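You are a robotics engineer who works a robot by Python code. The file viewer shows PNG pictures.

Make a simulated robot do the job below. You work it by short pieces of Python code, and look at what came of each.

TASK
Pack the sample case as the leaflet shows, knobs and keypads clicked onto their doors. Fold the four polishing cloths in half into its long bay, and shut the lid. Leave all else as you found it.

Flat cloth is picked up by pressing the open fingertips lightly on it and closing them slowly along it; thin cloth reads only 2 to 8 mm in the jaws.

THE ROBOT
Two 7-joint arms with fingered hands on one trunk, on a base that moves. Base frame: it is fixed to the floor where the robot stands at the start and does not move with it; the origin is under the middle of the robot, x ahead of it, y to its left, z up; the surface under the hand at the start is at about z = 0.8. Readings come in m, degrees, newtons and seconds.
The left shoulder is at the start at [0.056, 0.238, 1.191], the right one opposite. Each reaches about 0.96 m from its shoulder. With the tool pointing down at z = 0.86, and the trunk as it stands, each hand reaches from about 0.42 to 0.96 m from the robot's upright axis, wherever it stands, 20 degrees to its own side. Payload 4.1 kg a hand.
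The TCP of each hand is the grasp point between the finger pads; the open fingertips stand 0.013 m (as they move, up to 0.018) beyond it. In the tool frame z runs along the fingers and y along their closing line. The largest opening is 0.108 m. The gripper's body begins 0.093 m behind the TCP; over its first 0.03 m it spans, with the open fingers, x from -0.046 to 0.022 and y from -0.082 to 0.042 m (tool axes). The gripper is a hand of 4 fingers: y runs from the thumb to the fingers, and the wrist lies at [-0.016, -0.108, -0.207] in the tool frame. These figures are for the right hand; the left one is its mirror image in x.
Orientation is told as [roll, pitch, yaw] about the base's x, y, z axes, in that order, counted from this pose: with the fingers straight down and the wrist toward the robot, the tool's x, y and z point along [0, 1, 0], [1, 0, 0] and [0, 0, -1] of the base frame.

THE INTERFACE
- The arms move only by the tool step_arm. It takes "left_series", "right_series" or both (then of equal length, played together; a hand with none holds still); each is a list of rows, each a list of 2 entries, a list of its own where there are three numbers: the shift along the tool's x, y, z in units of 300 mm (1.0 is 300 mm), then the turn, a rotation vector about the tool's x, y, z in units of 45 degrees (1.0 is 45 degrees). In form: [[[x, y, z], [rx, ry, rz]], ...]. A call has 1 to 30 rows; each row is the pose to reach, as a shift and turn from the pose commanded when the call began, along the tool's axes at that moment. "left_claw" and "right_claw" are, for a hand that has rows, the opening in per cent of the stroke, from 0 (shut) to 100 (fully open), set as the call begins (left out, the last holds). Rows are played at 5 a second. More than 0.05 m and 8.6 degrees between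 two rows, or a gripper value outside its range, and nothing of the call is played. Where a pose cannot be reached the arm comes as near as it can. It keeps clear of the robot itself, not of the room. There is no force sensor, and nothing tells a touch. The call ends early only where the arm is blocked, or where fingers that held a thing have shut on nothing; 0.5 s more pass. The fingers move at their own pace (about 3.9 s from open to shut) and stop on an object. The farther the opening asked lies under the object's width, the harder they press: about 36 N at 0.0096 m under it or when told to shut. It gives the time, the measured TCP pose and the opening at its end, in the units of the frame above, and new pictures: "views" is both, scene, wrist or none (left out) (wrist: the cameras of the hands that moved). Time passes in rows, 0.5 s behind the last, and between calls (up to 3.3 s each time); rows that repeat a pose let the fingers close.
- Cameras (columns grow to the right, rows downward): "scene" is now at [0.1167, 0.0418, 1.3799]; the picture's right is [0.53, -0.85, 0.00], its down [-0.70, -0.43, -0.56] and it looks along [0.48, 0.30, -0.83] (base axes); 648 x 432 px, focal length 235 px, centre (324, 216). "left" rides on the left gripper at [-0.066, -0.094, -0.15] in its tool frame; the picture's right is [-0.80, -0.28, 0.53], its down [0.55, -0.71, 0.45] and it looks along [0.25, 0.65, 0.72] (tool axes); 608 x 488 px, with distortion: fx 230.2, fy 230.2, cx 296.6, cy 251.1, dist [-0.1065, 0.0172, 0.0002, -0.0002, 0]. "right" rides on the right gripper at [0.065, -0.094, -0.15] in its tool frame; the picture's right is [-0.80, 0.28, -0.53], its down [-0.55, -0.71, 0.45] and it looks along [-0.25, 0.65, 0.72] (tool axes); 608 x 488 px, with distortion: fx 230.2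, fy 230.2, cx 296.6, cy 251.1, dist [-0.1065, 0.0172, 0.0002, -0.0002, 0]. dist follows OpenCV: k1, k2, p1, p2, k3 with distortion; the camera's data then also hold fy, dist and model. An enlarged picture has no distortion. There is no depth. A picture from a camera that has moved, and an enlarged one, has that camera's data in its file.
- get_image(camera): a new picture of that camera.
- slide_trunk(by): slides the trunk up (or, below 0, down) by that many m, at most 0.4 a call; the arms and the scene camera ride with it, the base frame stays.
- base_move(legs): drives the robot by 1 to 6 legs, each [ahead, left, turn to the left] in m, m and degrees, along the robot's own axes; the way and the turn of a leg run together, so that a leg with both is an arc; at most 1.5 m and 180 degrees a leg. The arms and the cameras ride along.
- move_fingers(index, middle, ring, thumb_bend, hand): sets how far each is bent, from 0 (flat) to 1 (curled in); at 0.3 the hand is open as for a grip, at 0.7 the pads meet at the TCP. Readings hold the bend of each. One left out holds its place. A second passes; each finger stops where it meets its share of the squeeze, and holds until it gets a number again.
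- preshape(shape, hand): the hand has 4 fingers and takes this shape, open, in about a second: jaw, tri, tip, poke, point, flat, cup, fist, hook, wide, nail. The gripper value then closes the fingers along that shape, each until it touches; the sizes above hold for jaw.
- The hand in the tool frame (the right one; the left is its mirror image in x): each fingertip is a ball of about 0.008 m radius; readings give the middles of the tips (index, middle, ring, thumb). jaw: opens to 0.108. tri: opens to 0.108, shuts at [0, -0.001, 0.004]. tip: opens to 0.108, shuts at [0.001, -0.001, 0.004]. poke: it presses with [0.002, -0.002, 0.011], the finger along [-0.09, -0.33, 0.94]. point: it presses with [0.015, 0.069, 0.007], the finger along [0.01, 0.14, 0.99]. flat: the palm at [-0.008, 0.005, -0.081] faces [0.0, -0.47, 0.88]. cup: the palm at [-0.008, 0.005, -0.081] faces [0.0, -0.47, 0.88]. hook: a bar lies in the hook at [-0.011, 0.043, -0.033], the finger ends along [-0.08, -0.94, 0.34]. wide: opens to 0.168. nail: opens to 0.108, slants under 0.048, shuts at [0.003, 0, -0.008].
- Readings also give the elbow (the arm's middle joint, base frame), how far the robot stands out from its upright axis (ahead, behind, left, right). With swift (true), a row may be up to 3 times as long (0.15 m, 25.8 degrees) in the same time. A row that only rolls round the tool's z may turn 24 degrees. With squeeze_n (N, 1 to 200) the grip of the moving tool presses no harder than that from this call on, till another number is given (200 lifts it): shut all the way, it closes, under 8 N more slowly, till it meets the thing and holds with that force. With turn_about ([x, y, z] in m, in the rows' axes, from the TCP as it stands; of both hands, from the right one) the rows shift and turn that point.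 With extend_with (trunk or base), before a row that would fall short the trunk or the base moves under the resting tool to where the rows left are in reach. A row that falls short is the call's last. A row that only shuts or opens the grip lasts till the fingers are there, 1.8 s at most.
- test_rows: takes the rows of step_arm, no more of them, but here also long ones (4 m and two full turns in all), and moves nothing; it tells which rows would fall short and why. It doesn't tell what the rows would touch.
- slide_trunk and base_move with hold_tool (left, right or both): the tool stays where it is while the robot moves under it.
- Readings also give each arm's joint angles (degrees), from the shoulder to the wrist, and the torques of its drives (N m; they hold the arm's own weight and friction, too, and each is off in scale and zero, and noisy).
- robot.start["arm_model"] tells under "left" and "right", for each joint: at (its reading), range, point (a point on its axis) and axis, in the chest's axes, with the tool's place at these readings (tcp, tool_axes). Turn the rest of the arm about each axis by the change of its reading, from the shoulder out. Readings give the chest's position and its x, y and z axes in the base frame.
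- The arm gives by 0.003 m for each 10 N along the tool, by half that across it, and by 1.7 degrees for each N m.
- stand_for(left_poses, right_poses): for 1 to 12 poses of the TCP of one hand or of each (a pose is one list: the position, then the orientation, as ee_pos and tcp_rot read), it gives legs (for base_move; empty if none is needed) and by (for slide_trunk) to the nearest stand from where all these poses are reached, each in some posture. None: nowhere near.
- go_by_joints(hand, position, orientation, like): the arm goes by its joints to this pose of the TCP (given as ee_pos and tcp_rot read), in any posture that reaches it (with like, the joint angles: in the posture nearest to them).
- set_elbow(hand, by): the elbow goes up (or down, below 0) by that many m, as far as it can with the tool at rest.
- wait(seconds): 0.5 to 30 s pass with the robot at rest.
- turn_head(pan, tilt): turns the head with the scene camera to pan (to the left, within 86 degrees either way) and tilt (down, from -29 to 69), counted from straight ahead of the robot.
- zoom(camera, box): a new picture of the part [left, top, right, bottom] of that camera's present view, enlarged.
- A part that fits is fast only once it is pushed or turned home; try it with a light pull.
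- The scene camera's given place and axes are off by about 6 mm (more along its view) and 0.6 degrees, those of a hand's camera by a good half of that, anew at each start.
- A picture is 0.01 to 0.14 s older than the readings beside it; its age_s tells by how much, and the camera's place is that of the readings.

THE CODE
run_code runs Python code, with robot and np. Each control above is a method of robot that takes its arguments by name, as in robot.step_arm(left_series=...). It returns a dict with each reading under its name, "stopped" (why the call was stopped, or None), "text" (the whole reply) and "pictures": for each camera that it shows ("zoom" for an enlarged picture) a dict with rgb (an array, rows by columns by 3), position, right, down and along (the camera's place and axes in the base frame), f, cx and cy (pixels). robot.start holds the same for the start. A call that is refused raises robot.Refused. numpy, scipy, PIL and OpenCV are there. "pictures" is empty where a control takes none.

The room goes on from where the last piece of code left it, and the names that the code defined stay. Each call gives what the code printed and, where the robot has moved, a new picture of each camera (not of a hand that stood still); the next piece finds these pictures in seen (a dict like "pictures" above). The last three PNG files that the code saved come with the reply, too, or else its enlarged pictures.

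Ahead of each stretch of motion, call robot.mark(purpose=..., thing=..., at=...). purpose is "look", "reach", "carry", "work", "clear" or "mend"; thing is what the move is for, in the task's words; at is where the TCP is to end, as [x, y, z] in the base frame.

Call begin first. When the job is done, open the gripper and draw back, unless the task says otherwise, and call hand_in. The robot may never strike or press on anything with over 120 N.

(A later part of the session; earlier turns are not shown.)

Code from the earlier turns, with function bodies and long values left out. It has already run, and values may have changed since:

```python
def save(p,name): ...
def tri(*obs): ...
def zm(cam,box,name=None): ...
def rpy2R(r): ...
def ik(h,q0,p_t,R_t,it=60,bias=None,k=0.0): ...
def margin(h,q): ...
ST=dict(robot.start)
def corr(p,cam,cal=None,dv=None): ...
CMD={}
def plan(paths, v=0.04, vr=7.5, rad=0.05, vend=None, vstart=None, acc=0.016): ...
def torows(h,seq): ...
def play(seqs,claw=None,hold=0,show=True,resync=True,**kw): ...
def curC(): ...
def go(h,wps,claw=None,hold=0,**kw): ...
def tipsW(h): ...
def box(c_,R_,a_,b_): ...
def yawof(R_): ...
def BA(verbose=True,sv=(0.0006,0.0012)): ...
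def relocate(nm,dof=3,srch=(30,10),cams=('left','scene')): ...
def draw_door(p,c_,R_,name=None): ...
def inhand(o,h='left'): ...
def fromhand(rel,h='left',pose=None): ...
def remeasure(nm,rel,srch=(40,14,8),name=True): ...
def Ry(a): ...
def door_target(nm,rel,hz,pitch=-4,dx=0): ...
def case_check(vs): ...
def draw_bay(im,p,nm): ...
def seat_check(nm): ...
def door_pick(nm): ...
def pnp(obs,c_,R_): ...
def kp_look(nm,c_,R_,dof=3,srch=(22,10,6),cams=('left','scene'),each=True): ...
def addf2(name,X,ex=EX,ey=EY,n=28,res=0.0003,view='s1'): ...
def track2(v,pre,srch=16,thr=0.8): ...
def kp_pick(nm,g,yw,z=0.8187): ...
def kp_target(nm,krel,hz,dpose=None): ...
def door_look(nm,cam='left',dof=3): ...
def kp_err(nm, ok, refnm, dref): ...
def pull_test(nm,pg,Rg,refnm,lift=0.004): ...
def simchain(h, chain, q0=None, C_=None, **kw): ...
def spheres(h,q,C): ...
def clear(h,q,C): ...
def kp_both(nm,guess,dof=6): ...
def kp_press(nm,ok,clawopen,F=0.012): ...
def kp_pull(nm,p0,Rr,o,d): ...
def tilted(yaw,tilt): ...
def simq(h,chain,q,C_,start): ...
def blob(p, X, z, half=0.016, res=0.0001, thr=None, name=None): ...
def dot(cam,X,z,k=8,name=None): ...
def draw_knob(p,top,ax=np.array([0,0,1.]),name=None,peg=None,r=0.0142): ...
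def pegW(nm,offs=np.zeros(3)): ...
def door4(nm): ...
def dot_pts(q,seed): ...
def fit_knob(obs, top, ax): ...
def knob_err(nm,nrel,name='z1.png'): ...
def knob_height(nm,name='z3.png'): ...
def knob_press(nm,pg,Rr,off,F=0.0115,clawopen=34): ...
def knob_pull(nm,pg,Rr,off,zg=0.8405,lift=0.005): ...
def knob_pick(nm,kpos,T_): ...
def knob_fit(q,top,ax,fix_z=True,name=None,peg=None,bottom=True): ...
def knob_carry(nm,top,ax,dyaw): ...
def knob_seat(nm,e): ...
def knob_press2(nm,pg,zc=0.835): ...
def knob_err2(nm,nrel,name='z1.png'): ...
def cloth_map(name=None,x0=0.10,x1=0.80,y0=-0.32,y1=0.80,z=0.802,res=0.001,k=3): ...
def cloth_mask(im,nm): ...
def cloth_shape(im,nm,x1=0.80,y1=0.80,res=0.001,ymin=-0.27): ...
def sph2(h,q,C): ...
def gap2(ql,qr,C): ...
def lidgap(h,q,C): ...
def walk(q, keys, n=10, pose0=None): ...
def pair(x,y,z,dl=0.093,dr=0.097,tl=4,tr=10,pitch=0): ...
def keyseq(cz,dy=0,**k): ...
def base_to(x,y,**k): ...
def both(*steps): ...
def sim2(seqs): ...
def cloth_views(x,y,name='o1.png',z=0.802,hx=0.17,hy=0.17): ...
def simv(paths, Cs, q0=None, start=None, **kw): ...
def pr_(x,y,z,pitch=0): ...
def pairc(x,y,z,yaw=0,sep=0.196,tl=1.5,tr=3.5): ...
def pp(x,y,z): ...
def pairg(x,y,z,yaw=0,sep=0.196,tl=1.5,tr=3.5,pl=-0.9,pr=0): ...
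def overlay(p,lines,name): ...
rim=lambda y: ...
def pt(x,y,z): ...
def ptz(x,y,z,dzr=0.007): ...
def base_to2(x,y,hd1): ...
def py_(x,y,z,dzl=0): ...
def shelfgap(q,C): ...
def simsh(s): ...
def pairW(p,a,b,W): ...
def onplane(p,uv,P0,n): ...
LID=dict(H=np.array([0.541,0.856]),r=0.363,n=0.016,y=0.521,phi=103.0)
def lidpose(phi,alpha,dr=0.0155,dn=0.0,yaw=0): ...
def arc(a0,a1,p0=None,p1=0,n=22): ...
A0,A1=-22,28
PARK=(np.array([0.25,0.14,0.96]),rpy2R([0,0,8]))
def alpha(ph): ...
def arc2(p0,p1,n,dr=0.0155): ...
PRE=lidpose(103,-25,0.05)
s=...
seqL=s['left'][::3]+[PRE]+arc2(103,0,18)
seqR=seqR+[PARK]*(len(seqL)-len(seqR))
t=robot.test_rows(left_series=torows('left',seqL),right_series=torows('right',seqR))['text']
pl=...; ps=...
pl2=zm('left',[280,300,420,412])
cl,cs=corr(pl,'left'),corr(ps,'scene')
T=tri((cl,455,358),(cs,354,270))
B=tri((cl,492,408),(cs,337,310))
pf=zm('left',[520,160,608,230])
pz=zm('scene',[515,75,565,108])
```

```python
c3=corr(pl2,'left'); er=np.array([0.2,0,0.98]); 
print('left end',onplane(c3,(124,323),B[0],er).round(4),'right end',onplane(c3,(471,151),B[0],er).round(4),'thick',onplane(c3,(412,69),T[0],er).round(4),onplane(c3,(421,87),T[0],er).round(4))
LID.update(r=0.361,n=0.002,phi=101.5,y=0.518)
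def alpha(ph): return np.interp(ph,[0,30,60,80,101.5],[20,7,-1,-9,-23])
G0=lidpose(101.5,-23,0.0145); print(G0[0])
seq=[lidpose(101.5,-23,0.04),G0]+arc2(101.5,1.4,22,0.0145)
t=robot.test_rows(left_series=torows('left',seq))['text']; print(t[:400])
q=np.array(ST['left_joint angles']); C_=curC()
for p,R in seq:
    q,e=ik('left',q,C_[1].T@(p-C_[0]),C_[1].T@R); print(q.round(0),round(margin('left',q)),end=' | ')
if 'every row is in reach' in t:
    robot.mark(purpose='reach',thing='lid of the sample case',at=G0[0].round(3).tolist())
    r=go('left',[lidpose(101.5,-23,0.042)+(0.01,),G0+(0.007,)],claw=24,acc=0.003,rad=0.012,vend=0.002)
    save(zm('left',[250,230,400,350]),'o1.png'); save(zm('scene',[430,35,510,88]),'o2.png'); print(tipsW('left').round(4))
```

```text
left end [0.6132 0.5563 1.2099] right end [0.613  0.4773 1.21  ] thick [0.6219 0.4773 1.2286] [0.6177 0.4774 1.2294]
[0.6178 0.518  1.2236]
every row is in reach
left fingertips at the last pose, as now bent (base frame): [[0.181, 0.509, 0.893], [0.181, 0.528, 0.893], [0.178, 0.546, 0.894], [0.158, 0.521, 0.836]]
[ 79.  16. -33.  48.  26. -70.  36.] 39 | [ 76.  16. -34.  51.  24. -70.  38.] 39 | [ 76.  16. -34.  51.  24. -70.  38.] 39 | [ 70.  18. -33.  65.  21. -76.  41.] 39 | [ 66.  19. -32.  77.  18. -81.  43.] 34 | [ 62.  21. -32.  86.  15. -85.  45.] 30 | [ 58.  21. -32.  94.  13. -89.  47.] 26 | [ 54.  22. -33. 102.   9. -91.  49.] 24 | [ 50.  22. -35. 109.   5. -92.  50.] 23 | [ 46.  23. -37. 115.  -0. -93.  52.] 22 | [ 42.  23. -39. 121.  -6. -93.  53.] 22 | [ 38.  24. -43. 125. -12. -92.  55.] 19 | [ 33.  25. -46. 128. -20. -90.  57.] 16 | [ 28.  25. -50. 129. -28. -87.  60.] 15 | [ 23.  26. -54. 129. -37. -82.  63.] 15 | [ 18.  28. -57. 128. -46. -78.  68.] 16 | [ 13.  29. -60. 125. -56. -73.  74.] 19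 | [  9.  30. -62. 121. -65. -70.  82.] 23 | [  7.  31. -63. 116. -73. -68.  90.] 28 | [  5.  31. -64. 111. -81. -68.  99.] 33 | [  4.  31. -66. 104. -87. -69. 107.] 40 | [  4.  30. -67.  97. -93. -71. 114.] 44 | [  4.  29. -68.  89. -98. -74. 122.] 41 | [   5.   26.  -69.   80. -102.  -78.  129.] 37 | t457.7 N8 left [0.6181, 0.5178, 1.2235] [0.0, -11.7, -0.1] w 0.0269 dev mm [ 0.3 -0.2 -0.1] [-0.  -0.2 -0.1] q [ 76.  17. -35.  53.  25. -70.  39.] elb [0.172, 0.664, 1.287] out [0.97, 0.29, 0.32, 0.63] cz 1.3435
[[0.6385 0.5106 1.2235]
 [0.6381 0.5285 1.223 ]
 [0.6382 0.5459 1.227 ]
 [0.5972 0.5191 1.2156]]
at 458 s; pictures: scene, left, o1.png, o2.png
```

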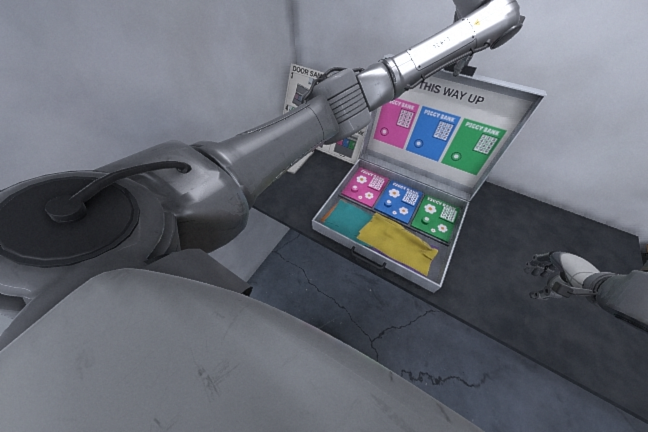

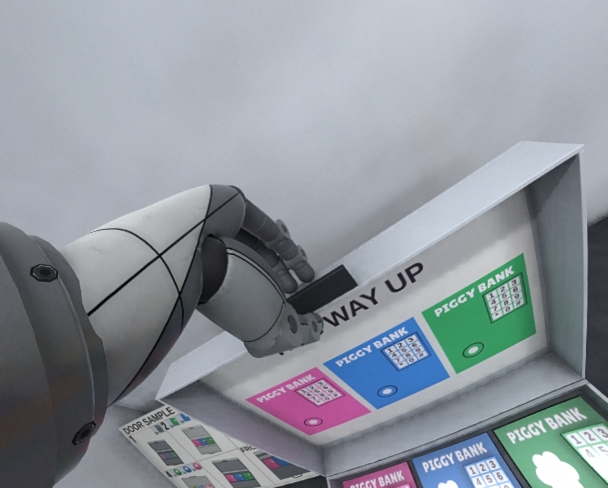

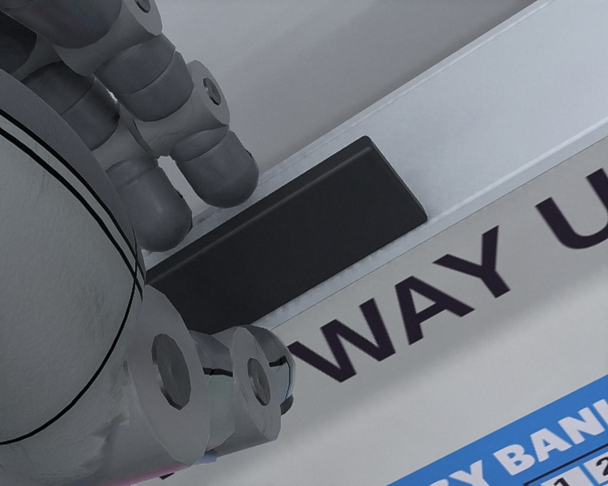

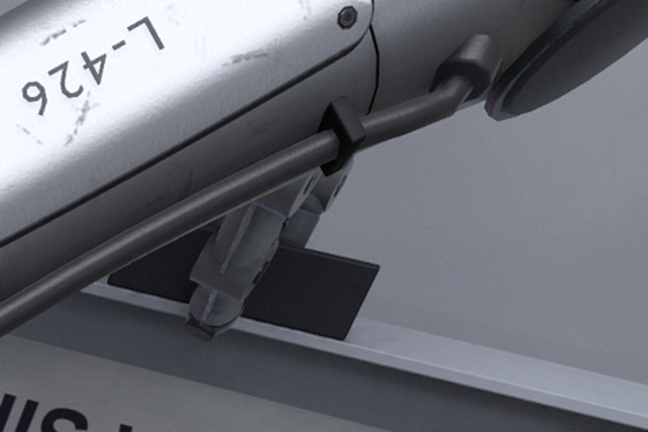

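```python
r=play({'left':[CMD['left']]*2},claw=0,squeeze_n=12)
print(ST['left_fingertips'],ST['left_joint torques']); save(zm('left',[250,230,400,350]),'o1.png')
if not r['stopped']:
    W=arc2(101.5,76,8,0.0145)[1:]
    robot.mark(purpose='work',thing='lid of the sample case',at=W[-1][0].round(3).tolist())
    r=go('left',W,v=0.018,acc=0.003,rad=0.01,vstart=0.003)
    print(ST['left_fingertips'],ST['left_joint torques']); save(zm('left',[250,230,400,350]),'o2.png')
    L=[([[x,y,0.855] for x in np.arange(0.176,0.541,0.02) for y in(0.298,0.742)],'yellow'),([[0.177,y,0.855] for y in np.arange(0.3,0.745,0.02)],'yellow')]
    overlay(corr(zm('scene',[290,150,500,290]),'scene'),L,'o3.png')
```

```text
t459.6 N2 left [0.6184, 0.5178, 1.2229] [0.0, -11.5, -0.2] w 0.0009 dev mm [ 0.6 -0.2 -0.7] [-0.   0.  -0.2] q [ 76.  17. -35.  53.  25. -70.  39.] elb [0.172, 0.664, 1.287] out [0.96, 0.29, 0.32, 0.63] cz 1.3435
[[-0.0089, 0.0063, 0.0048], [0.0094, 0.0064, 0.0039], [0.0287, 0.008, 0.0011], [-0.0006, -0.0105, 0.003]] [29.79, 8.23, 5.31, 6.79, -1.43, 1.13, 0.12]
t462.9 N14 left [0.4511, 0.5191, 1.221] [0.2, -21.2, 0.1] w 0.0006 dev mm [-1.   1.1  0.2] [0.2 0.2 0.2] q [ 54.  23. -35. 105.   8. -92.  51.] elb [0.115, 0.748, 1.163] out [0.79, 0.29, 0.39, 0.63] cz 1.3447
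[[-0.0091, 0.0053, 0.0041], [0.0095, 0.0065, 0.0043], [0.027, 0.0069, -0.0001], [-0.0006, -0.0105, 0.003]] [22.34, 3.61, 6.13, 5.33, -0.52, 0.98, 0.15]
at 463 s; pictures: scene, left, o1.png, o2.png, o3.png
```

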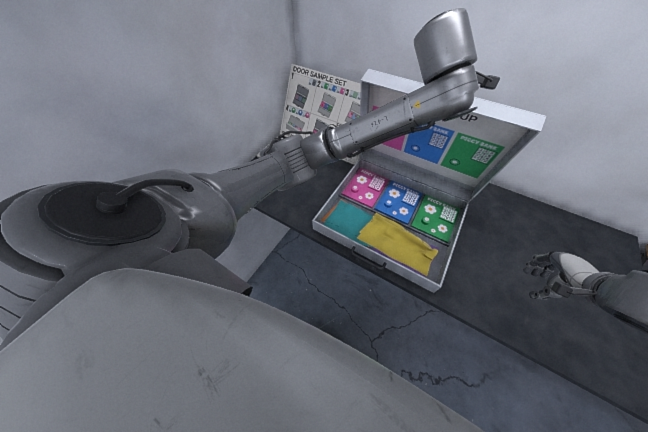

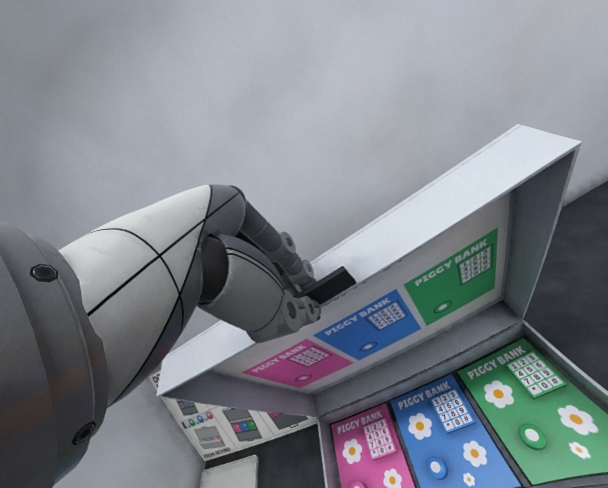

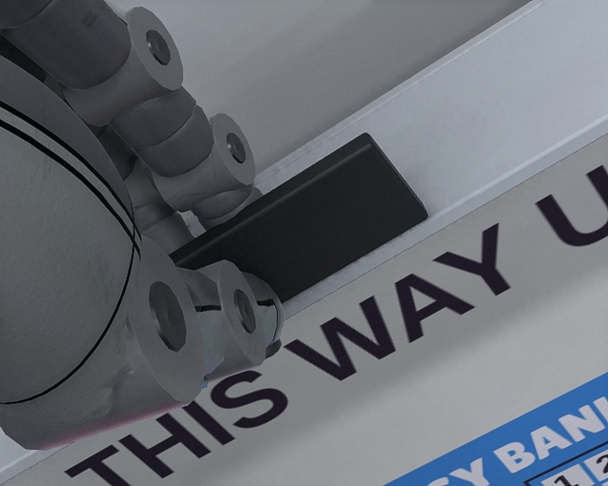

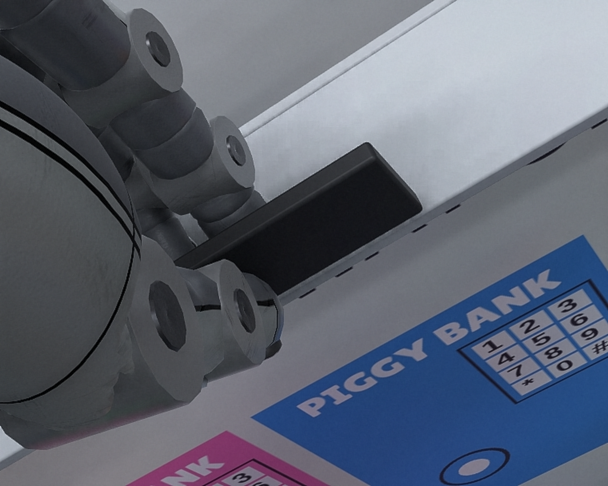

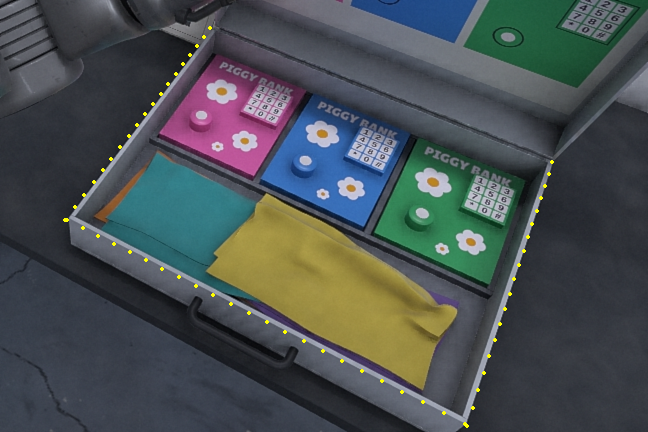

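```python
phs=[70,64,58,52,46,40,34,28,22,16,11,7,4,1.6]
W=[lidpose(ph,alpha(ph),0.0145)+((0.028 if ph>12 else 0.016 if ph>5 else 0.008),) for ph in phs]
robot.mark(purpose='work',thing='lid of the sample case',at=W[-1][0].round(3).tolist())
r=go('left',W,acc=0.004,rad=0.008,vstart=0.004,vend=0.002)
print(ST['left_fingertips'],ST['left_joint torques'],tipsW('left').round(4)); save(zm('left',[220,200,440,376]),'o1.png')
save(zm('scene',[290,150,500,290]),'o2.png'); save(zm('right',[0,100,260,309]),'o3.png')
```

```text
t468.8 N27 left [0.1644, 0.5199, 0.868] [-0.9, -69.4, 0.7] w 0.0006 dev mm [-1.3  1.9 -0.5] [-0.3 -0.3 -0.1] q [   7.   27.  -72.   80. -100.  -80.  128.] elb [-0.166, 0.815, 0.993] out [0.62, 0.29, 0.46, 0.63] cz 1.3441
[[-0.0086, 0.0043, 0.004], [0.0095, 0.0065, 0.0043], [0.027, 0.0057, 0.0003], [0.0006, -0.0132, 0.0029]] [8.28, 0.78, 3.09, 10.38, -1.0, 0.18, 0.2] [[0.1696 0.5113 0.8707]
 [0.1707 0.5294 0.8725]
 [0.1668 0.5469 0.8731]
 [0.1625 0.5204 0.8546]]
at 469 s; pictures: scene, left, o1.png, o2.png, o3.png
```

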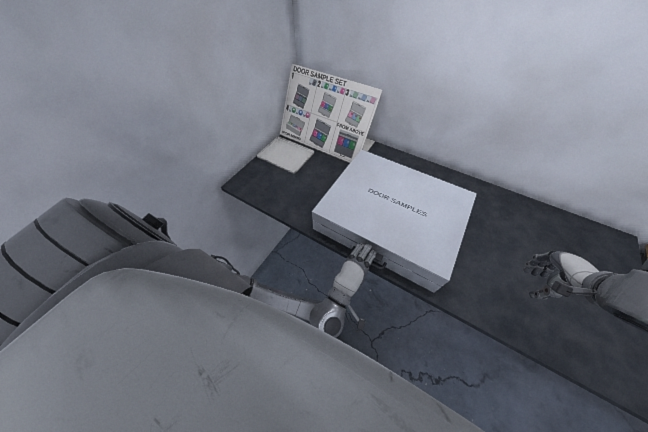

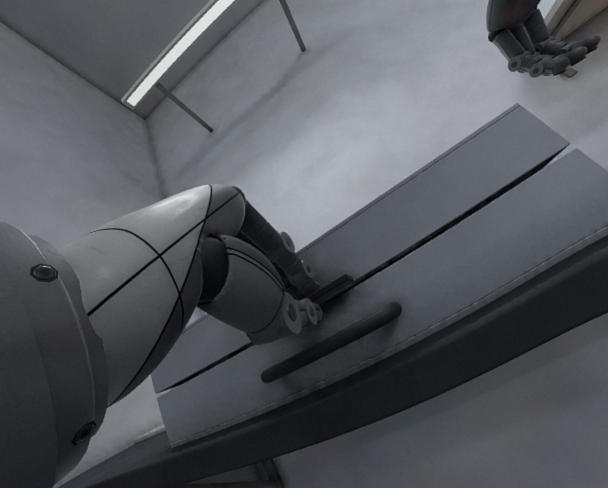

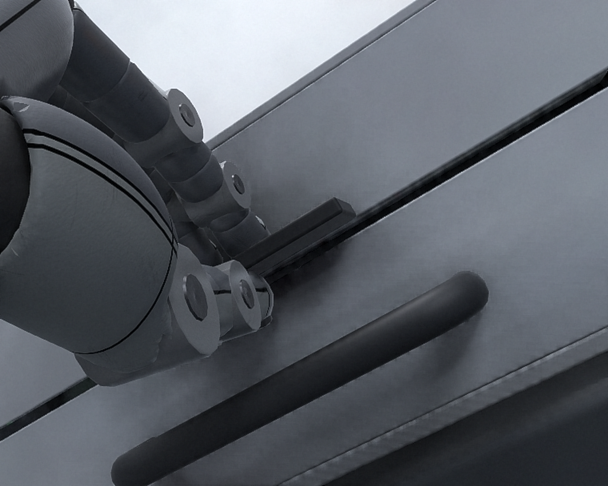

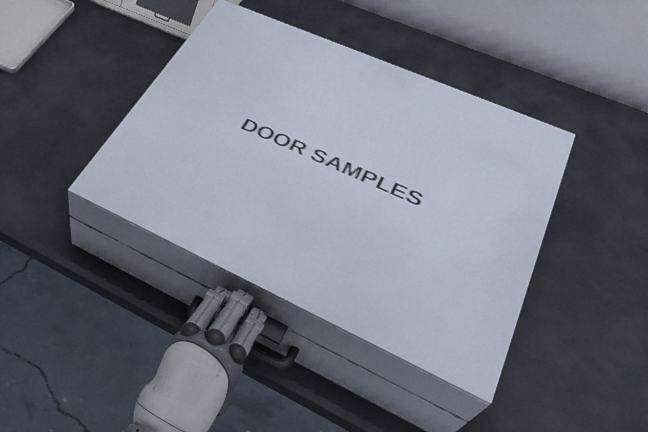

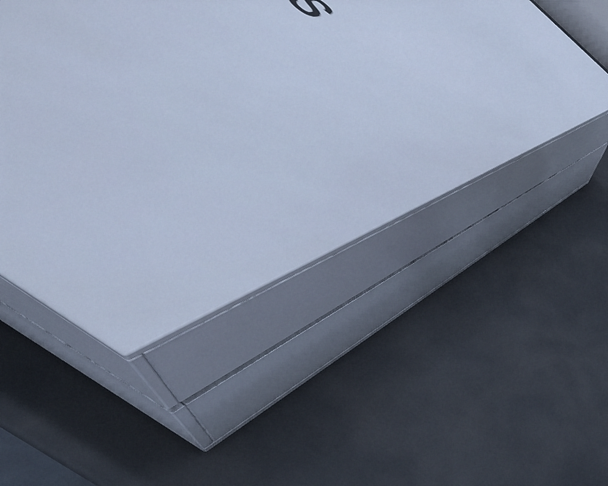

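```python
p,R=CMD['left']
robot.mark(purpose='work',thing='lid of the sample case',at=(p+[0,0,-0.0095]).round(3).tolist())
r=play({'left':[(p+np.array([-0.0002*i,0,-0.0095*min(1,(i+1)/4)]),R) for i in range(5)]})
print(ST['left_fingertips'],ST['left_joint torques'],tipsW('left').round(4)); save(zm('left',[220,200,440,376]),'o1.png')
save(zm('left',[470,90,608,200]),'o2.png'); save(zm('right',[30,220,140,308]),'o3.png')
```

```text
t470.3 N5 left [0.1627, 0.5201, 0.8621] [-0.3, -69.8, 0.4] w 0.0006 dev mm [-2.2  2.1  3.1] [-0.1 -0.7  0.1] q [   7.   26.  -72.   79. -100.  -81.  129.] elb [-0.167, 0.811, 0.992] out [0.62, 0.29, 0.46, 0.63] cz 1.3441
[[-0.0092, 0.0057, 0.0036], [0.0098, 0.0077, 0.0049], [0.0271, 0.0063, -0.0002], [-0.0007, -0.0107, 0.0025]] [5.32, 1.31, 0.53, 6.79, 0.31, 1.97, 0.12] [[0.1681 0.5109 0.8662]
 [0.1699 0.5299 0.8676]
 [0.1646 0.5472 0.868 ]
 [0.1614 0.5194 0.8512]]
at 470 s; pictures: scene, left, o1.png, o2.png, o3.png
```

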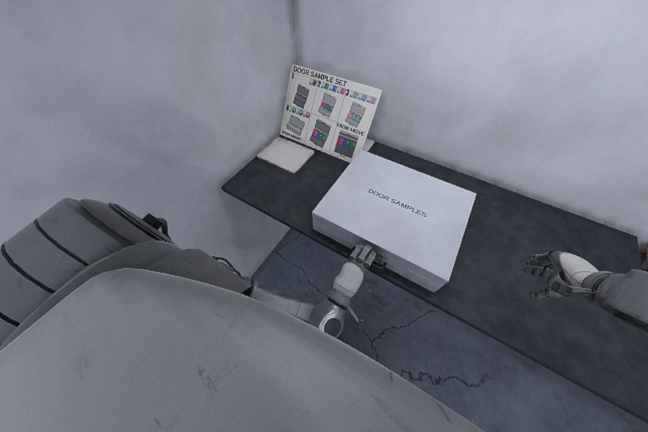

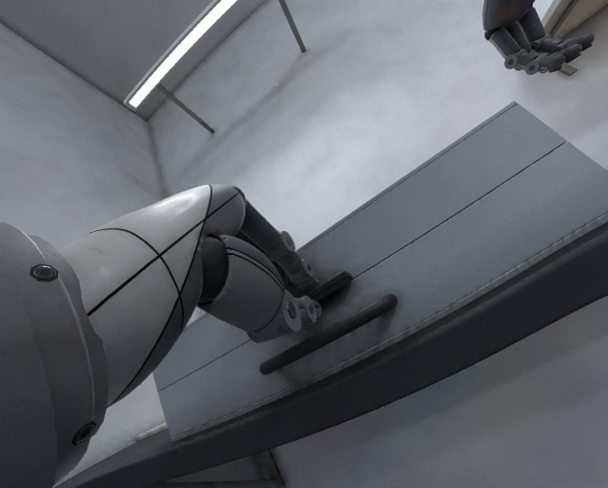

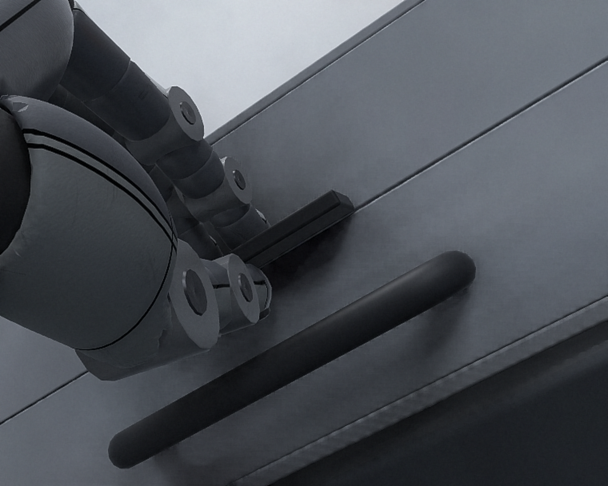

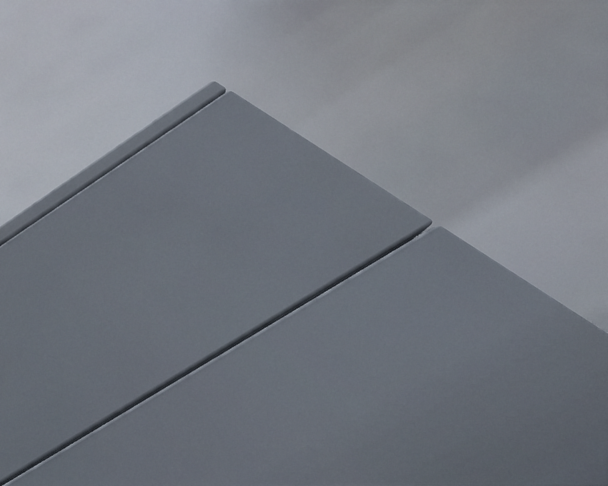

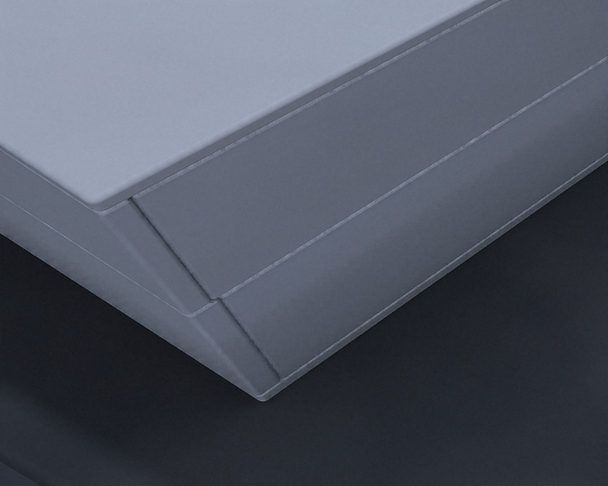

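```python
p,R=CMD['left']
END=np.array([0.10,0.62,1.00])
robot.mark(purpose='clear',thing='lid of the sample case',at=END.tolist())
p1=np.array([0.163,0.519,0.8635])
s=plan({'left':[(p1,R,0.003),([0.130,0.521,0.867],R,0.01),(END,rpy2R([0,-45,0]),0.025)]},acc=0.004,rad=0.01,vstart=0.002)['left']
s=s[:2]+[s[1]]*1+s[2:]
t=robot.test_rows(left_series=torows('left',s))['text']; print(len(s),t[:300])
if 'every row is in reach' in t:
    r=play({'left':s},claw=11)
    save(zm('scene',[290,140,500,300]),'o1.png'); save(zm('right',[0,100,300,341]),'o2.png')
```

```text
17 every row is in reach
left fingertips at the last pose, as now bent (base frame): [[0.108, 0.611, 1.001], [0.11, 0.63, 1.001], [0.105, 0.647, 1.003], [0.095, 0.619, 0.989]]
t474.7 N17 left [0.1, 0.6202, 0.999] [0.1, -45.0, 0.1] w 0.0103 dev mm [ 0.   0.2 -1. ] [0.1 0.  0.2] q [ -3.  51. -69. 132. -70. -73.  96.] elb [-0.23, 0.951, 1.083] out [0.62, 0.29, 0.6, 0.63] cz 1.3442
at 475 s; pictures: scene, left, o1.png, o2.png
```

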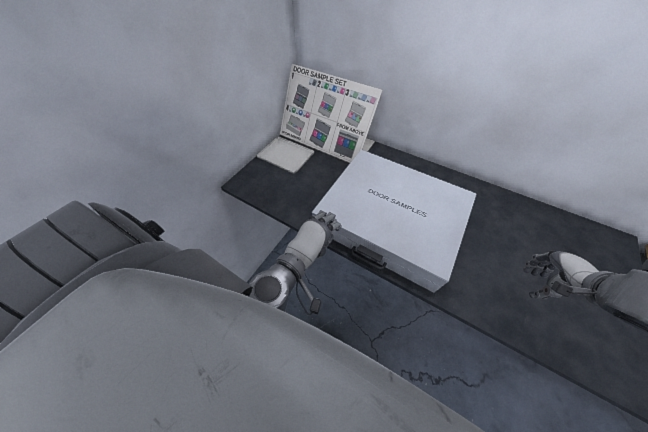

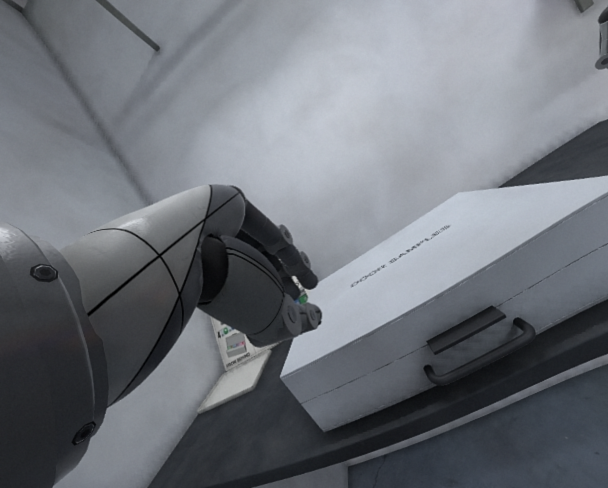

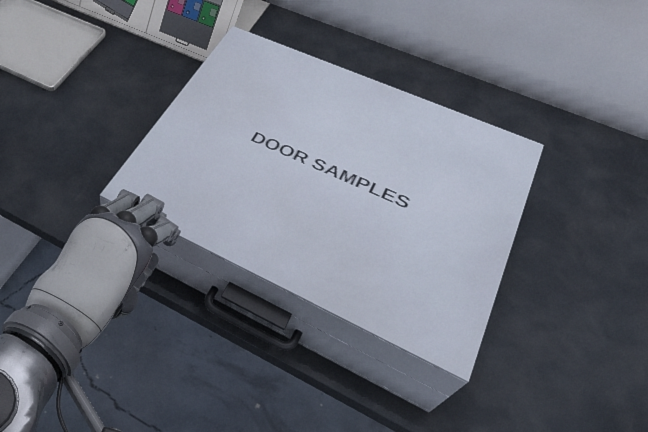

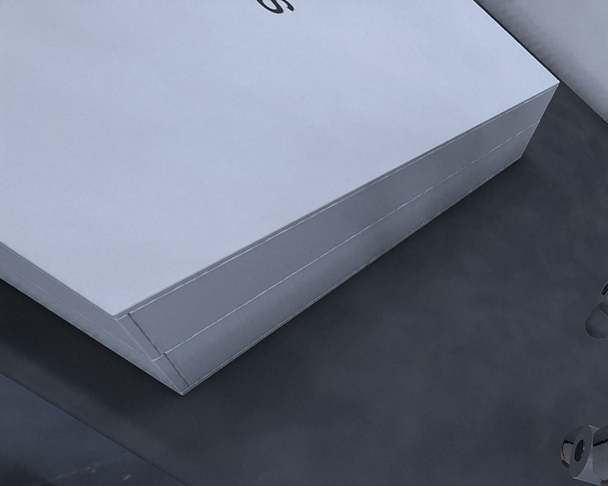

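```python
robot.mark(purpose='clear',thing='sample case',at=[0.09,0.66,1.04])
s=plan({'left':[([0.09,0.66,1.04],rpy2R([0,-42,0]))],'right':[([0.21,0.11,0.99],rpy2R([0,0,8]))]},v=0.005,acc=0.002,vstart=0.003,vend=0.002)
t=robot.test_rows(**{h+'_series':torows(h,v) for h,v in s.items()})['text']; print(len(s['left']),t[:200])
if 'every row is in reach' in t: r=play(s,claw=100,hold=2)
save(zm('left',[300,250,608,488]),'o1.png')
L=[([[x,y,0.855] for x in np.arange(0.176,0.541,0.02) for y in(0.298,)],'yellow'),([[0.177,y,0.855] for y in np.arange(0.3,0.745,0.02)],'yellow')]
overlay(corr(zm('scene',[210,50,560,300]),'scene'),L,'o2.png')
```

```text
13 every row is in reach
left fingertips at the last pose, as now bent (base frame): [[0.103, 0.651, 1.044], [0.103, 0.67, 1.044], [0.101, 0.688, 1.049], [0.081, 0.66, 1.027]]
right fingertips at the las
t477.8 N15 left [0.0903, 0.6602, 1.039] [0.1, -42.1, -0.1] w 0.1032 dev mm [ 0.3  0.2 -1. ] [ 0.1 -0.1 -0. ] q [ -4.  61. -66. 141. -64. -74.  95.] elb [-0.237, 0.992, 1.134] out [0.59, 0.29, 0.64, 0.66] cz 1.3435
t477.8 N15 right [0.2097, 0.1101, 0.9899] [0.2, 0.0, 7.6] w 0.1048 dev mm [-0.3  0.1 -0.1] [ 0.2  0.  -0.4] q [  75.   83. -100.  122. -141.   40. -104.] elb [-0.033, -0.142, 1.409] out [0.59, 0.29, 0.64, 0.66] cz 1.3435
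at 478 s; pictures: scene, right, left, o1.png, o2.png
```

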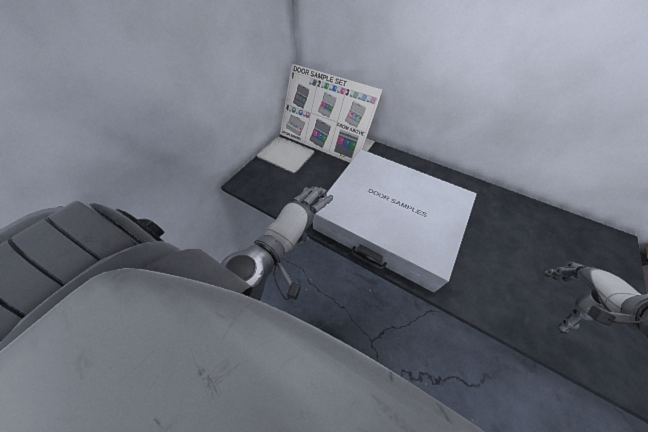

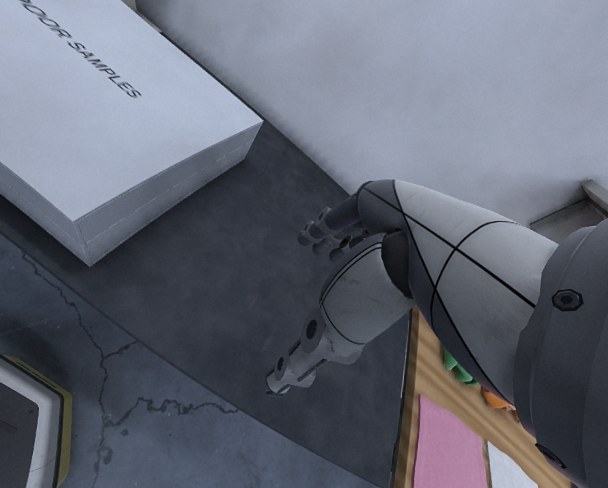

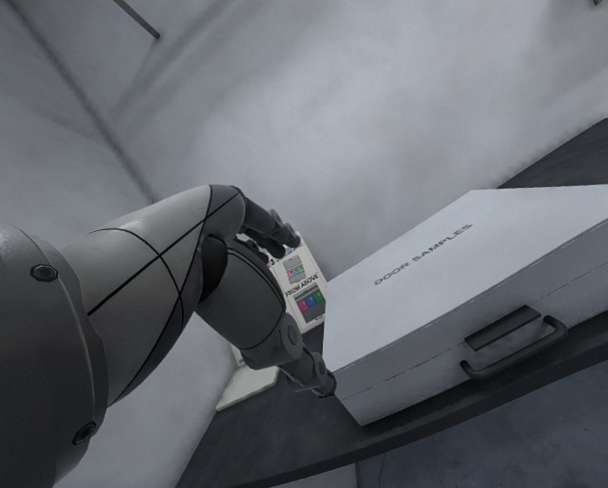

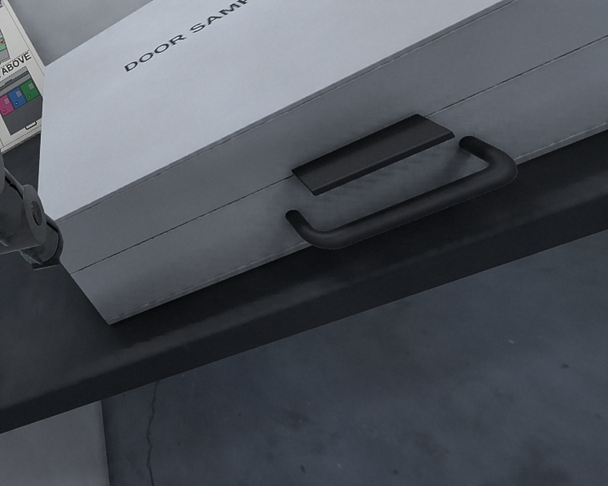

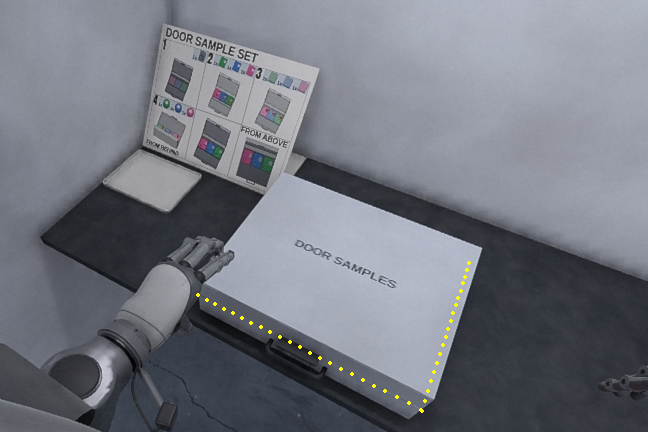

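Request:
hand_in()

```text
Handed in.
```

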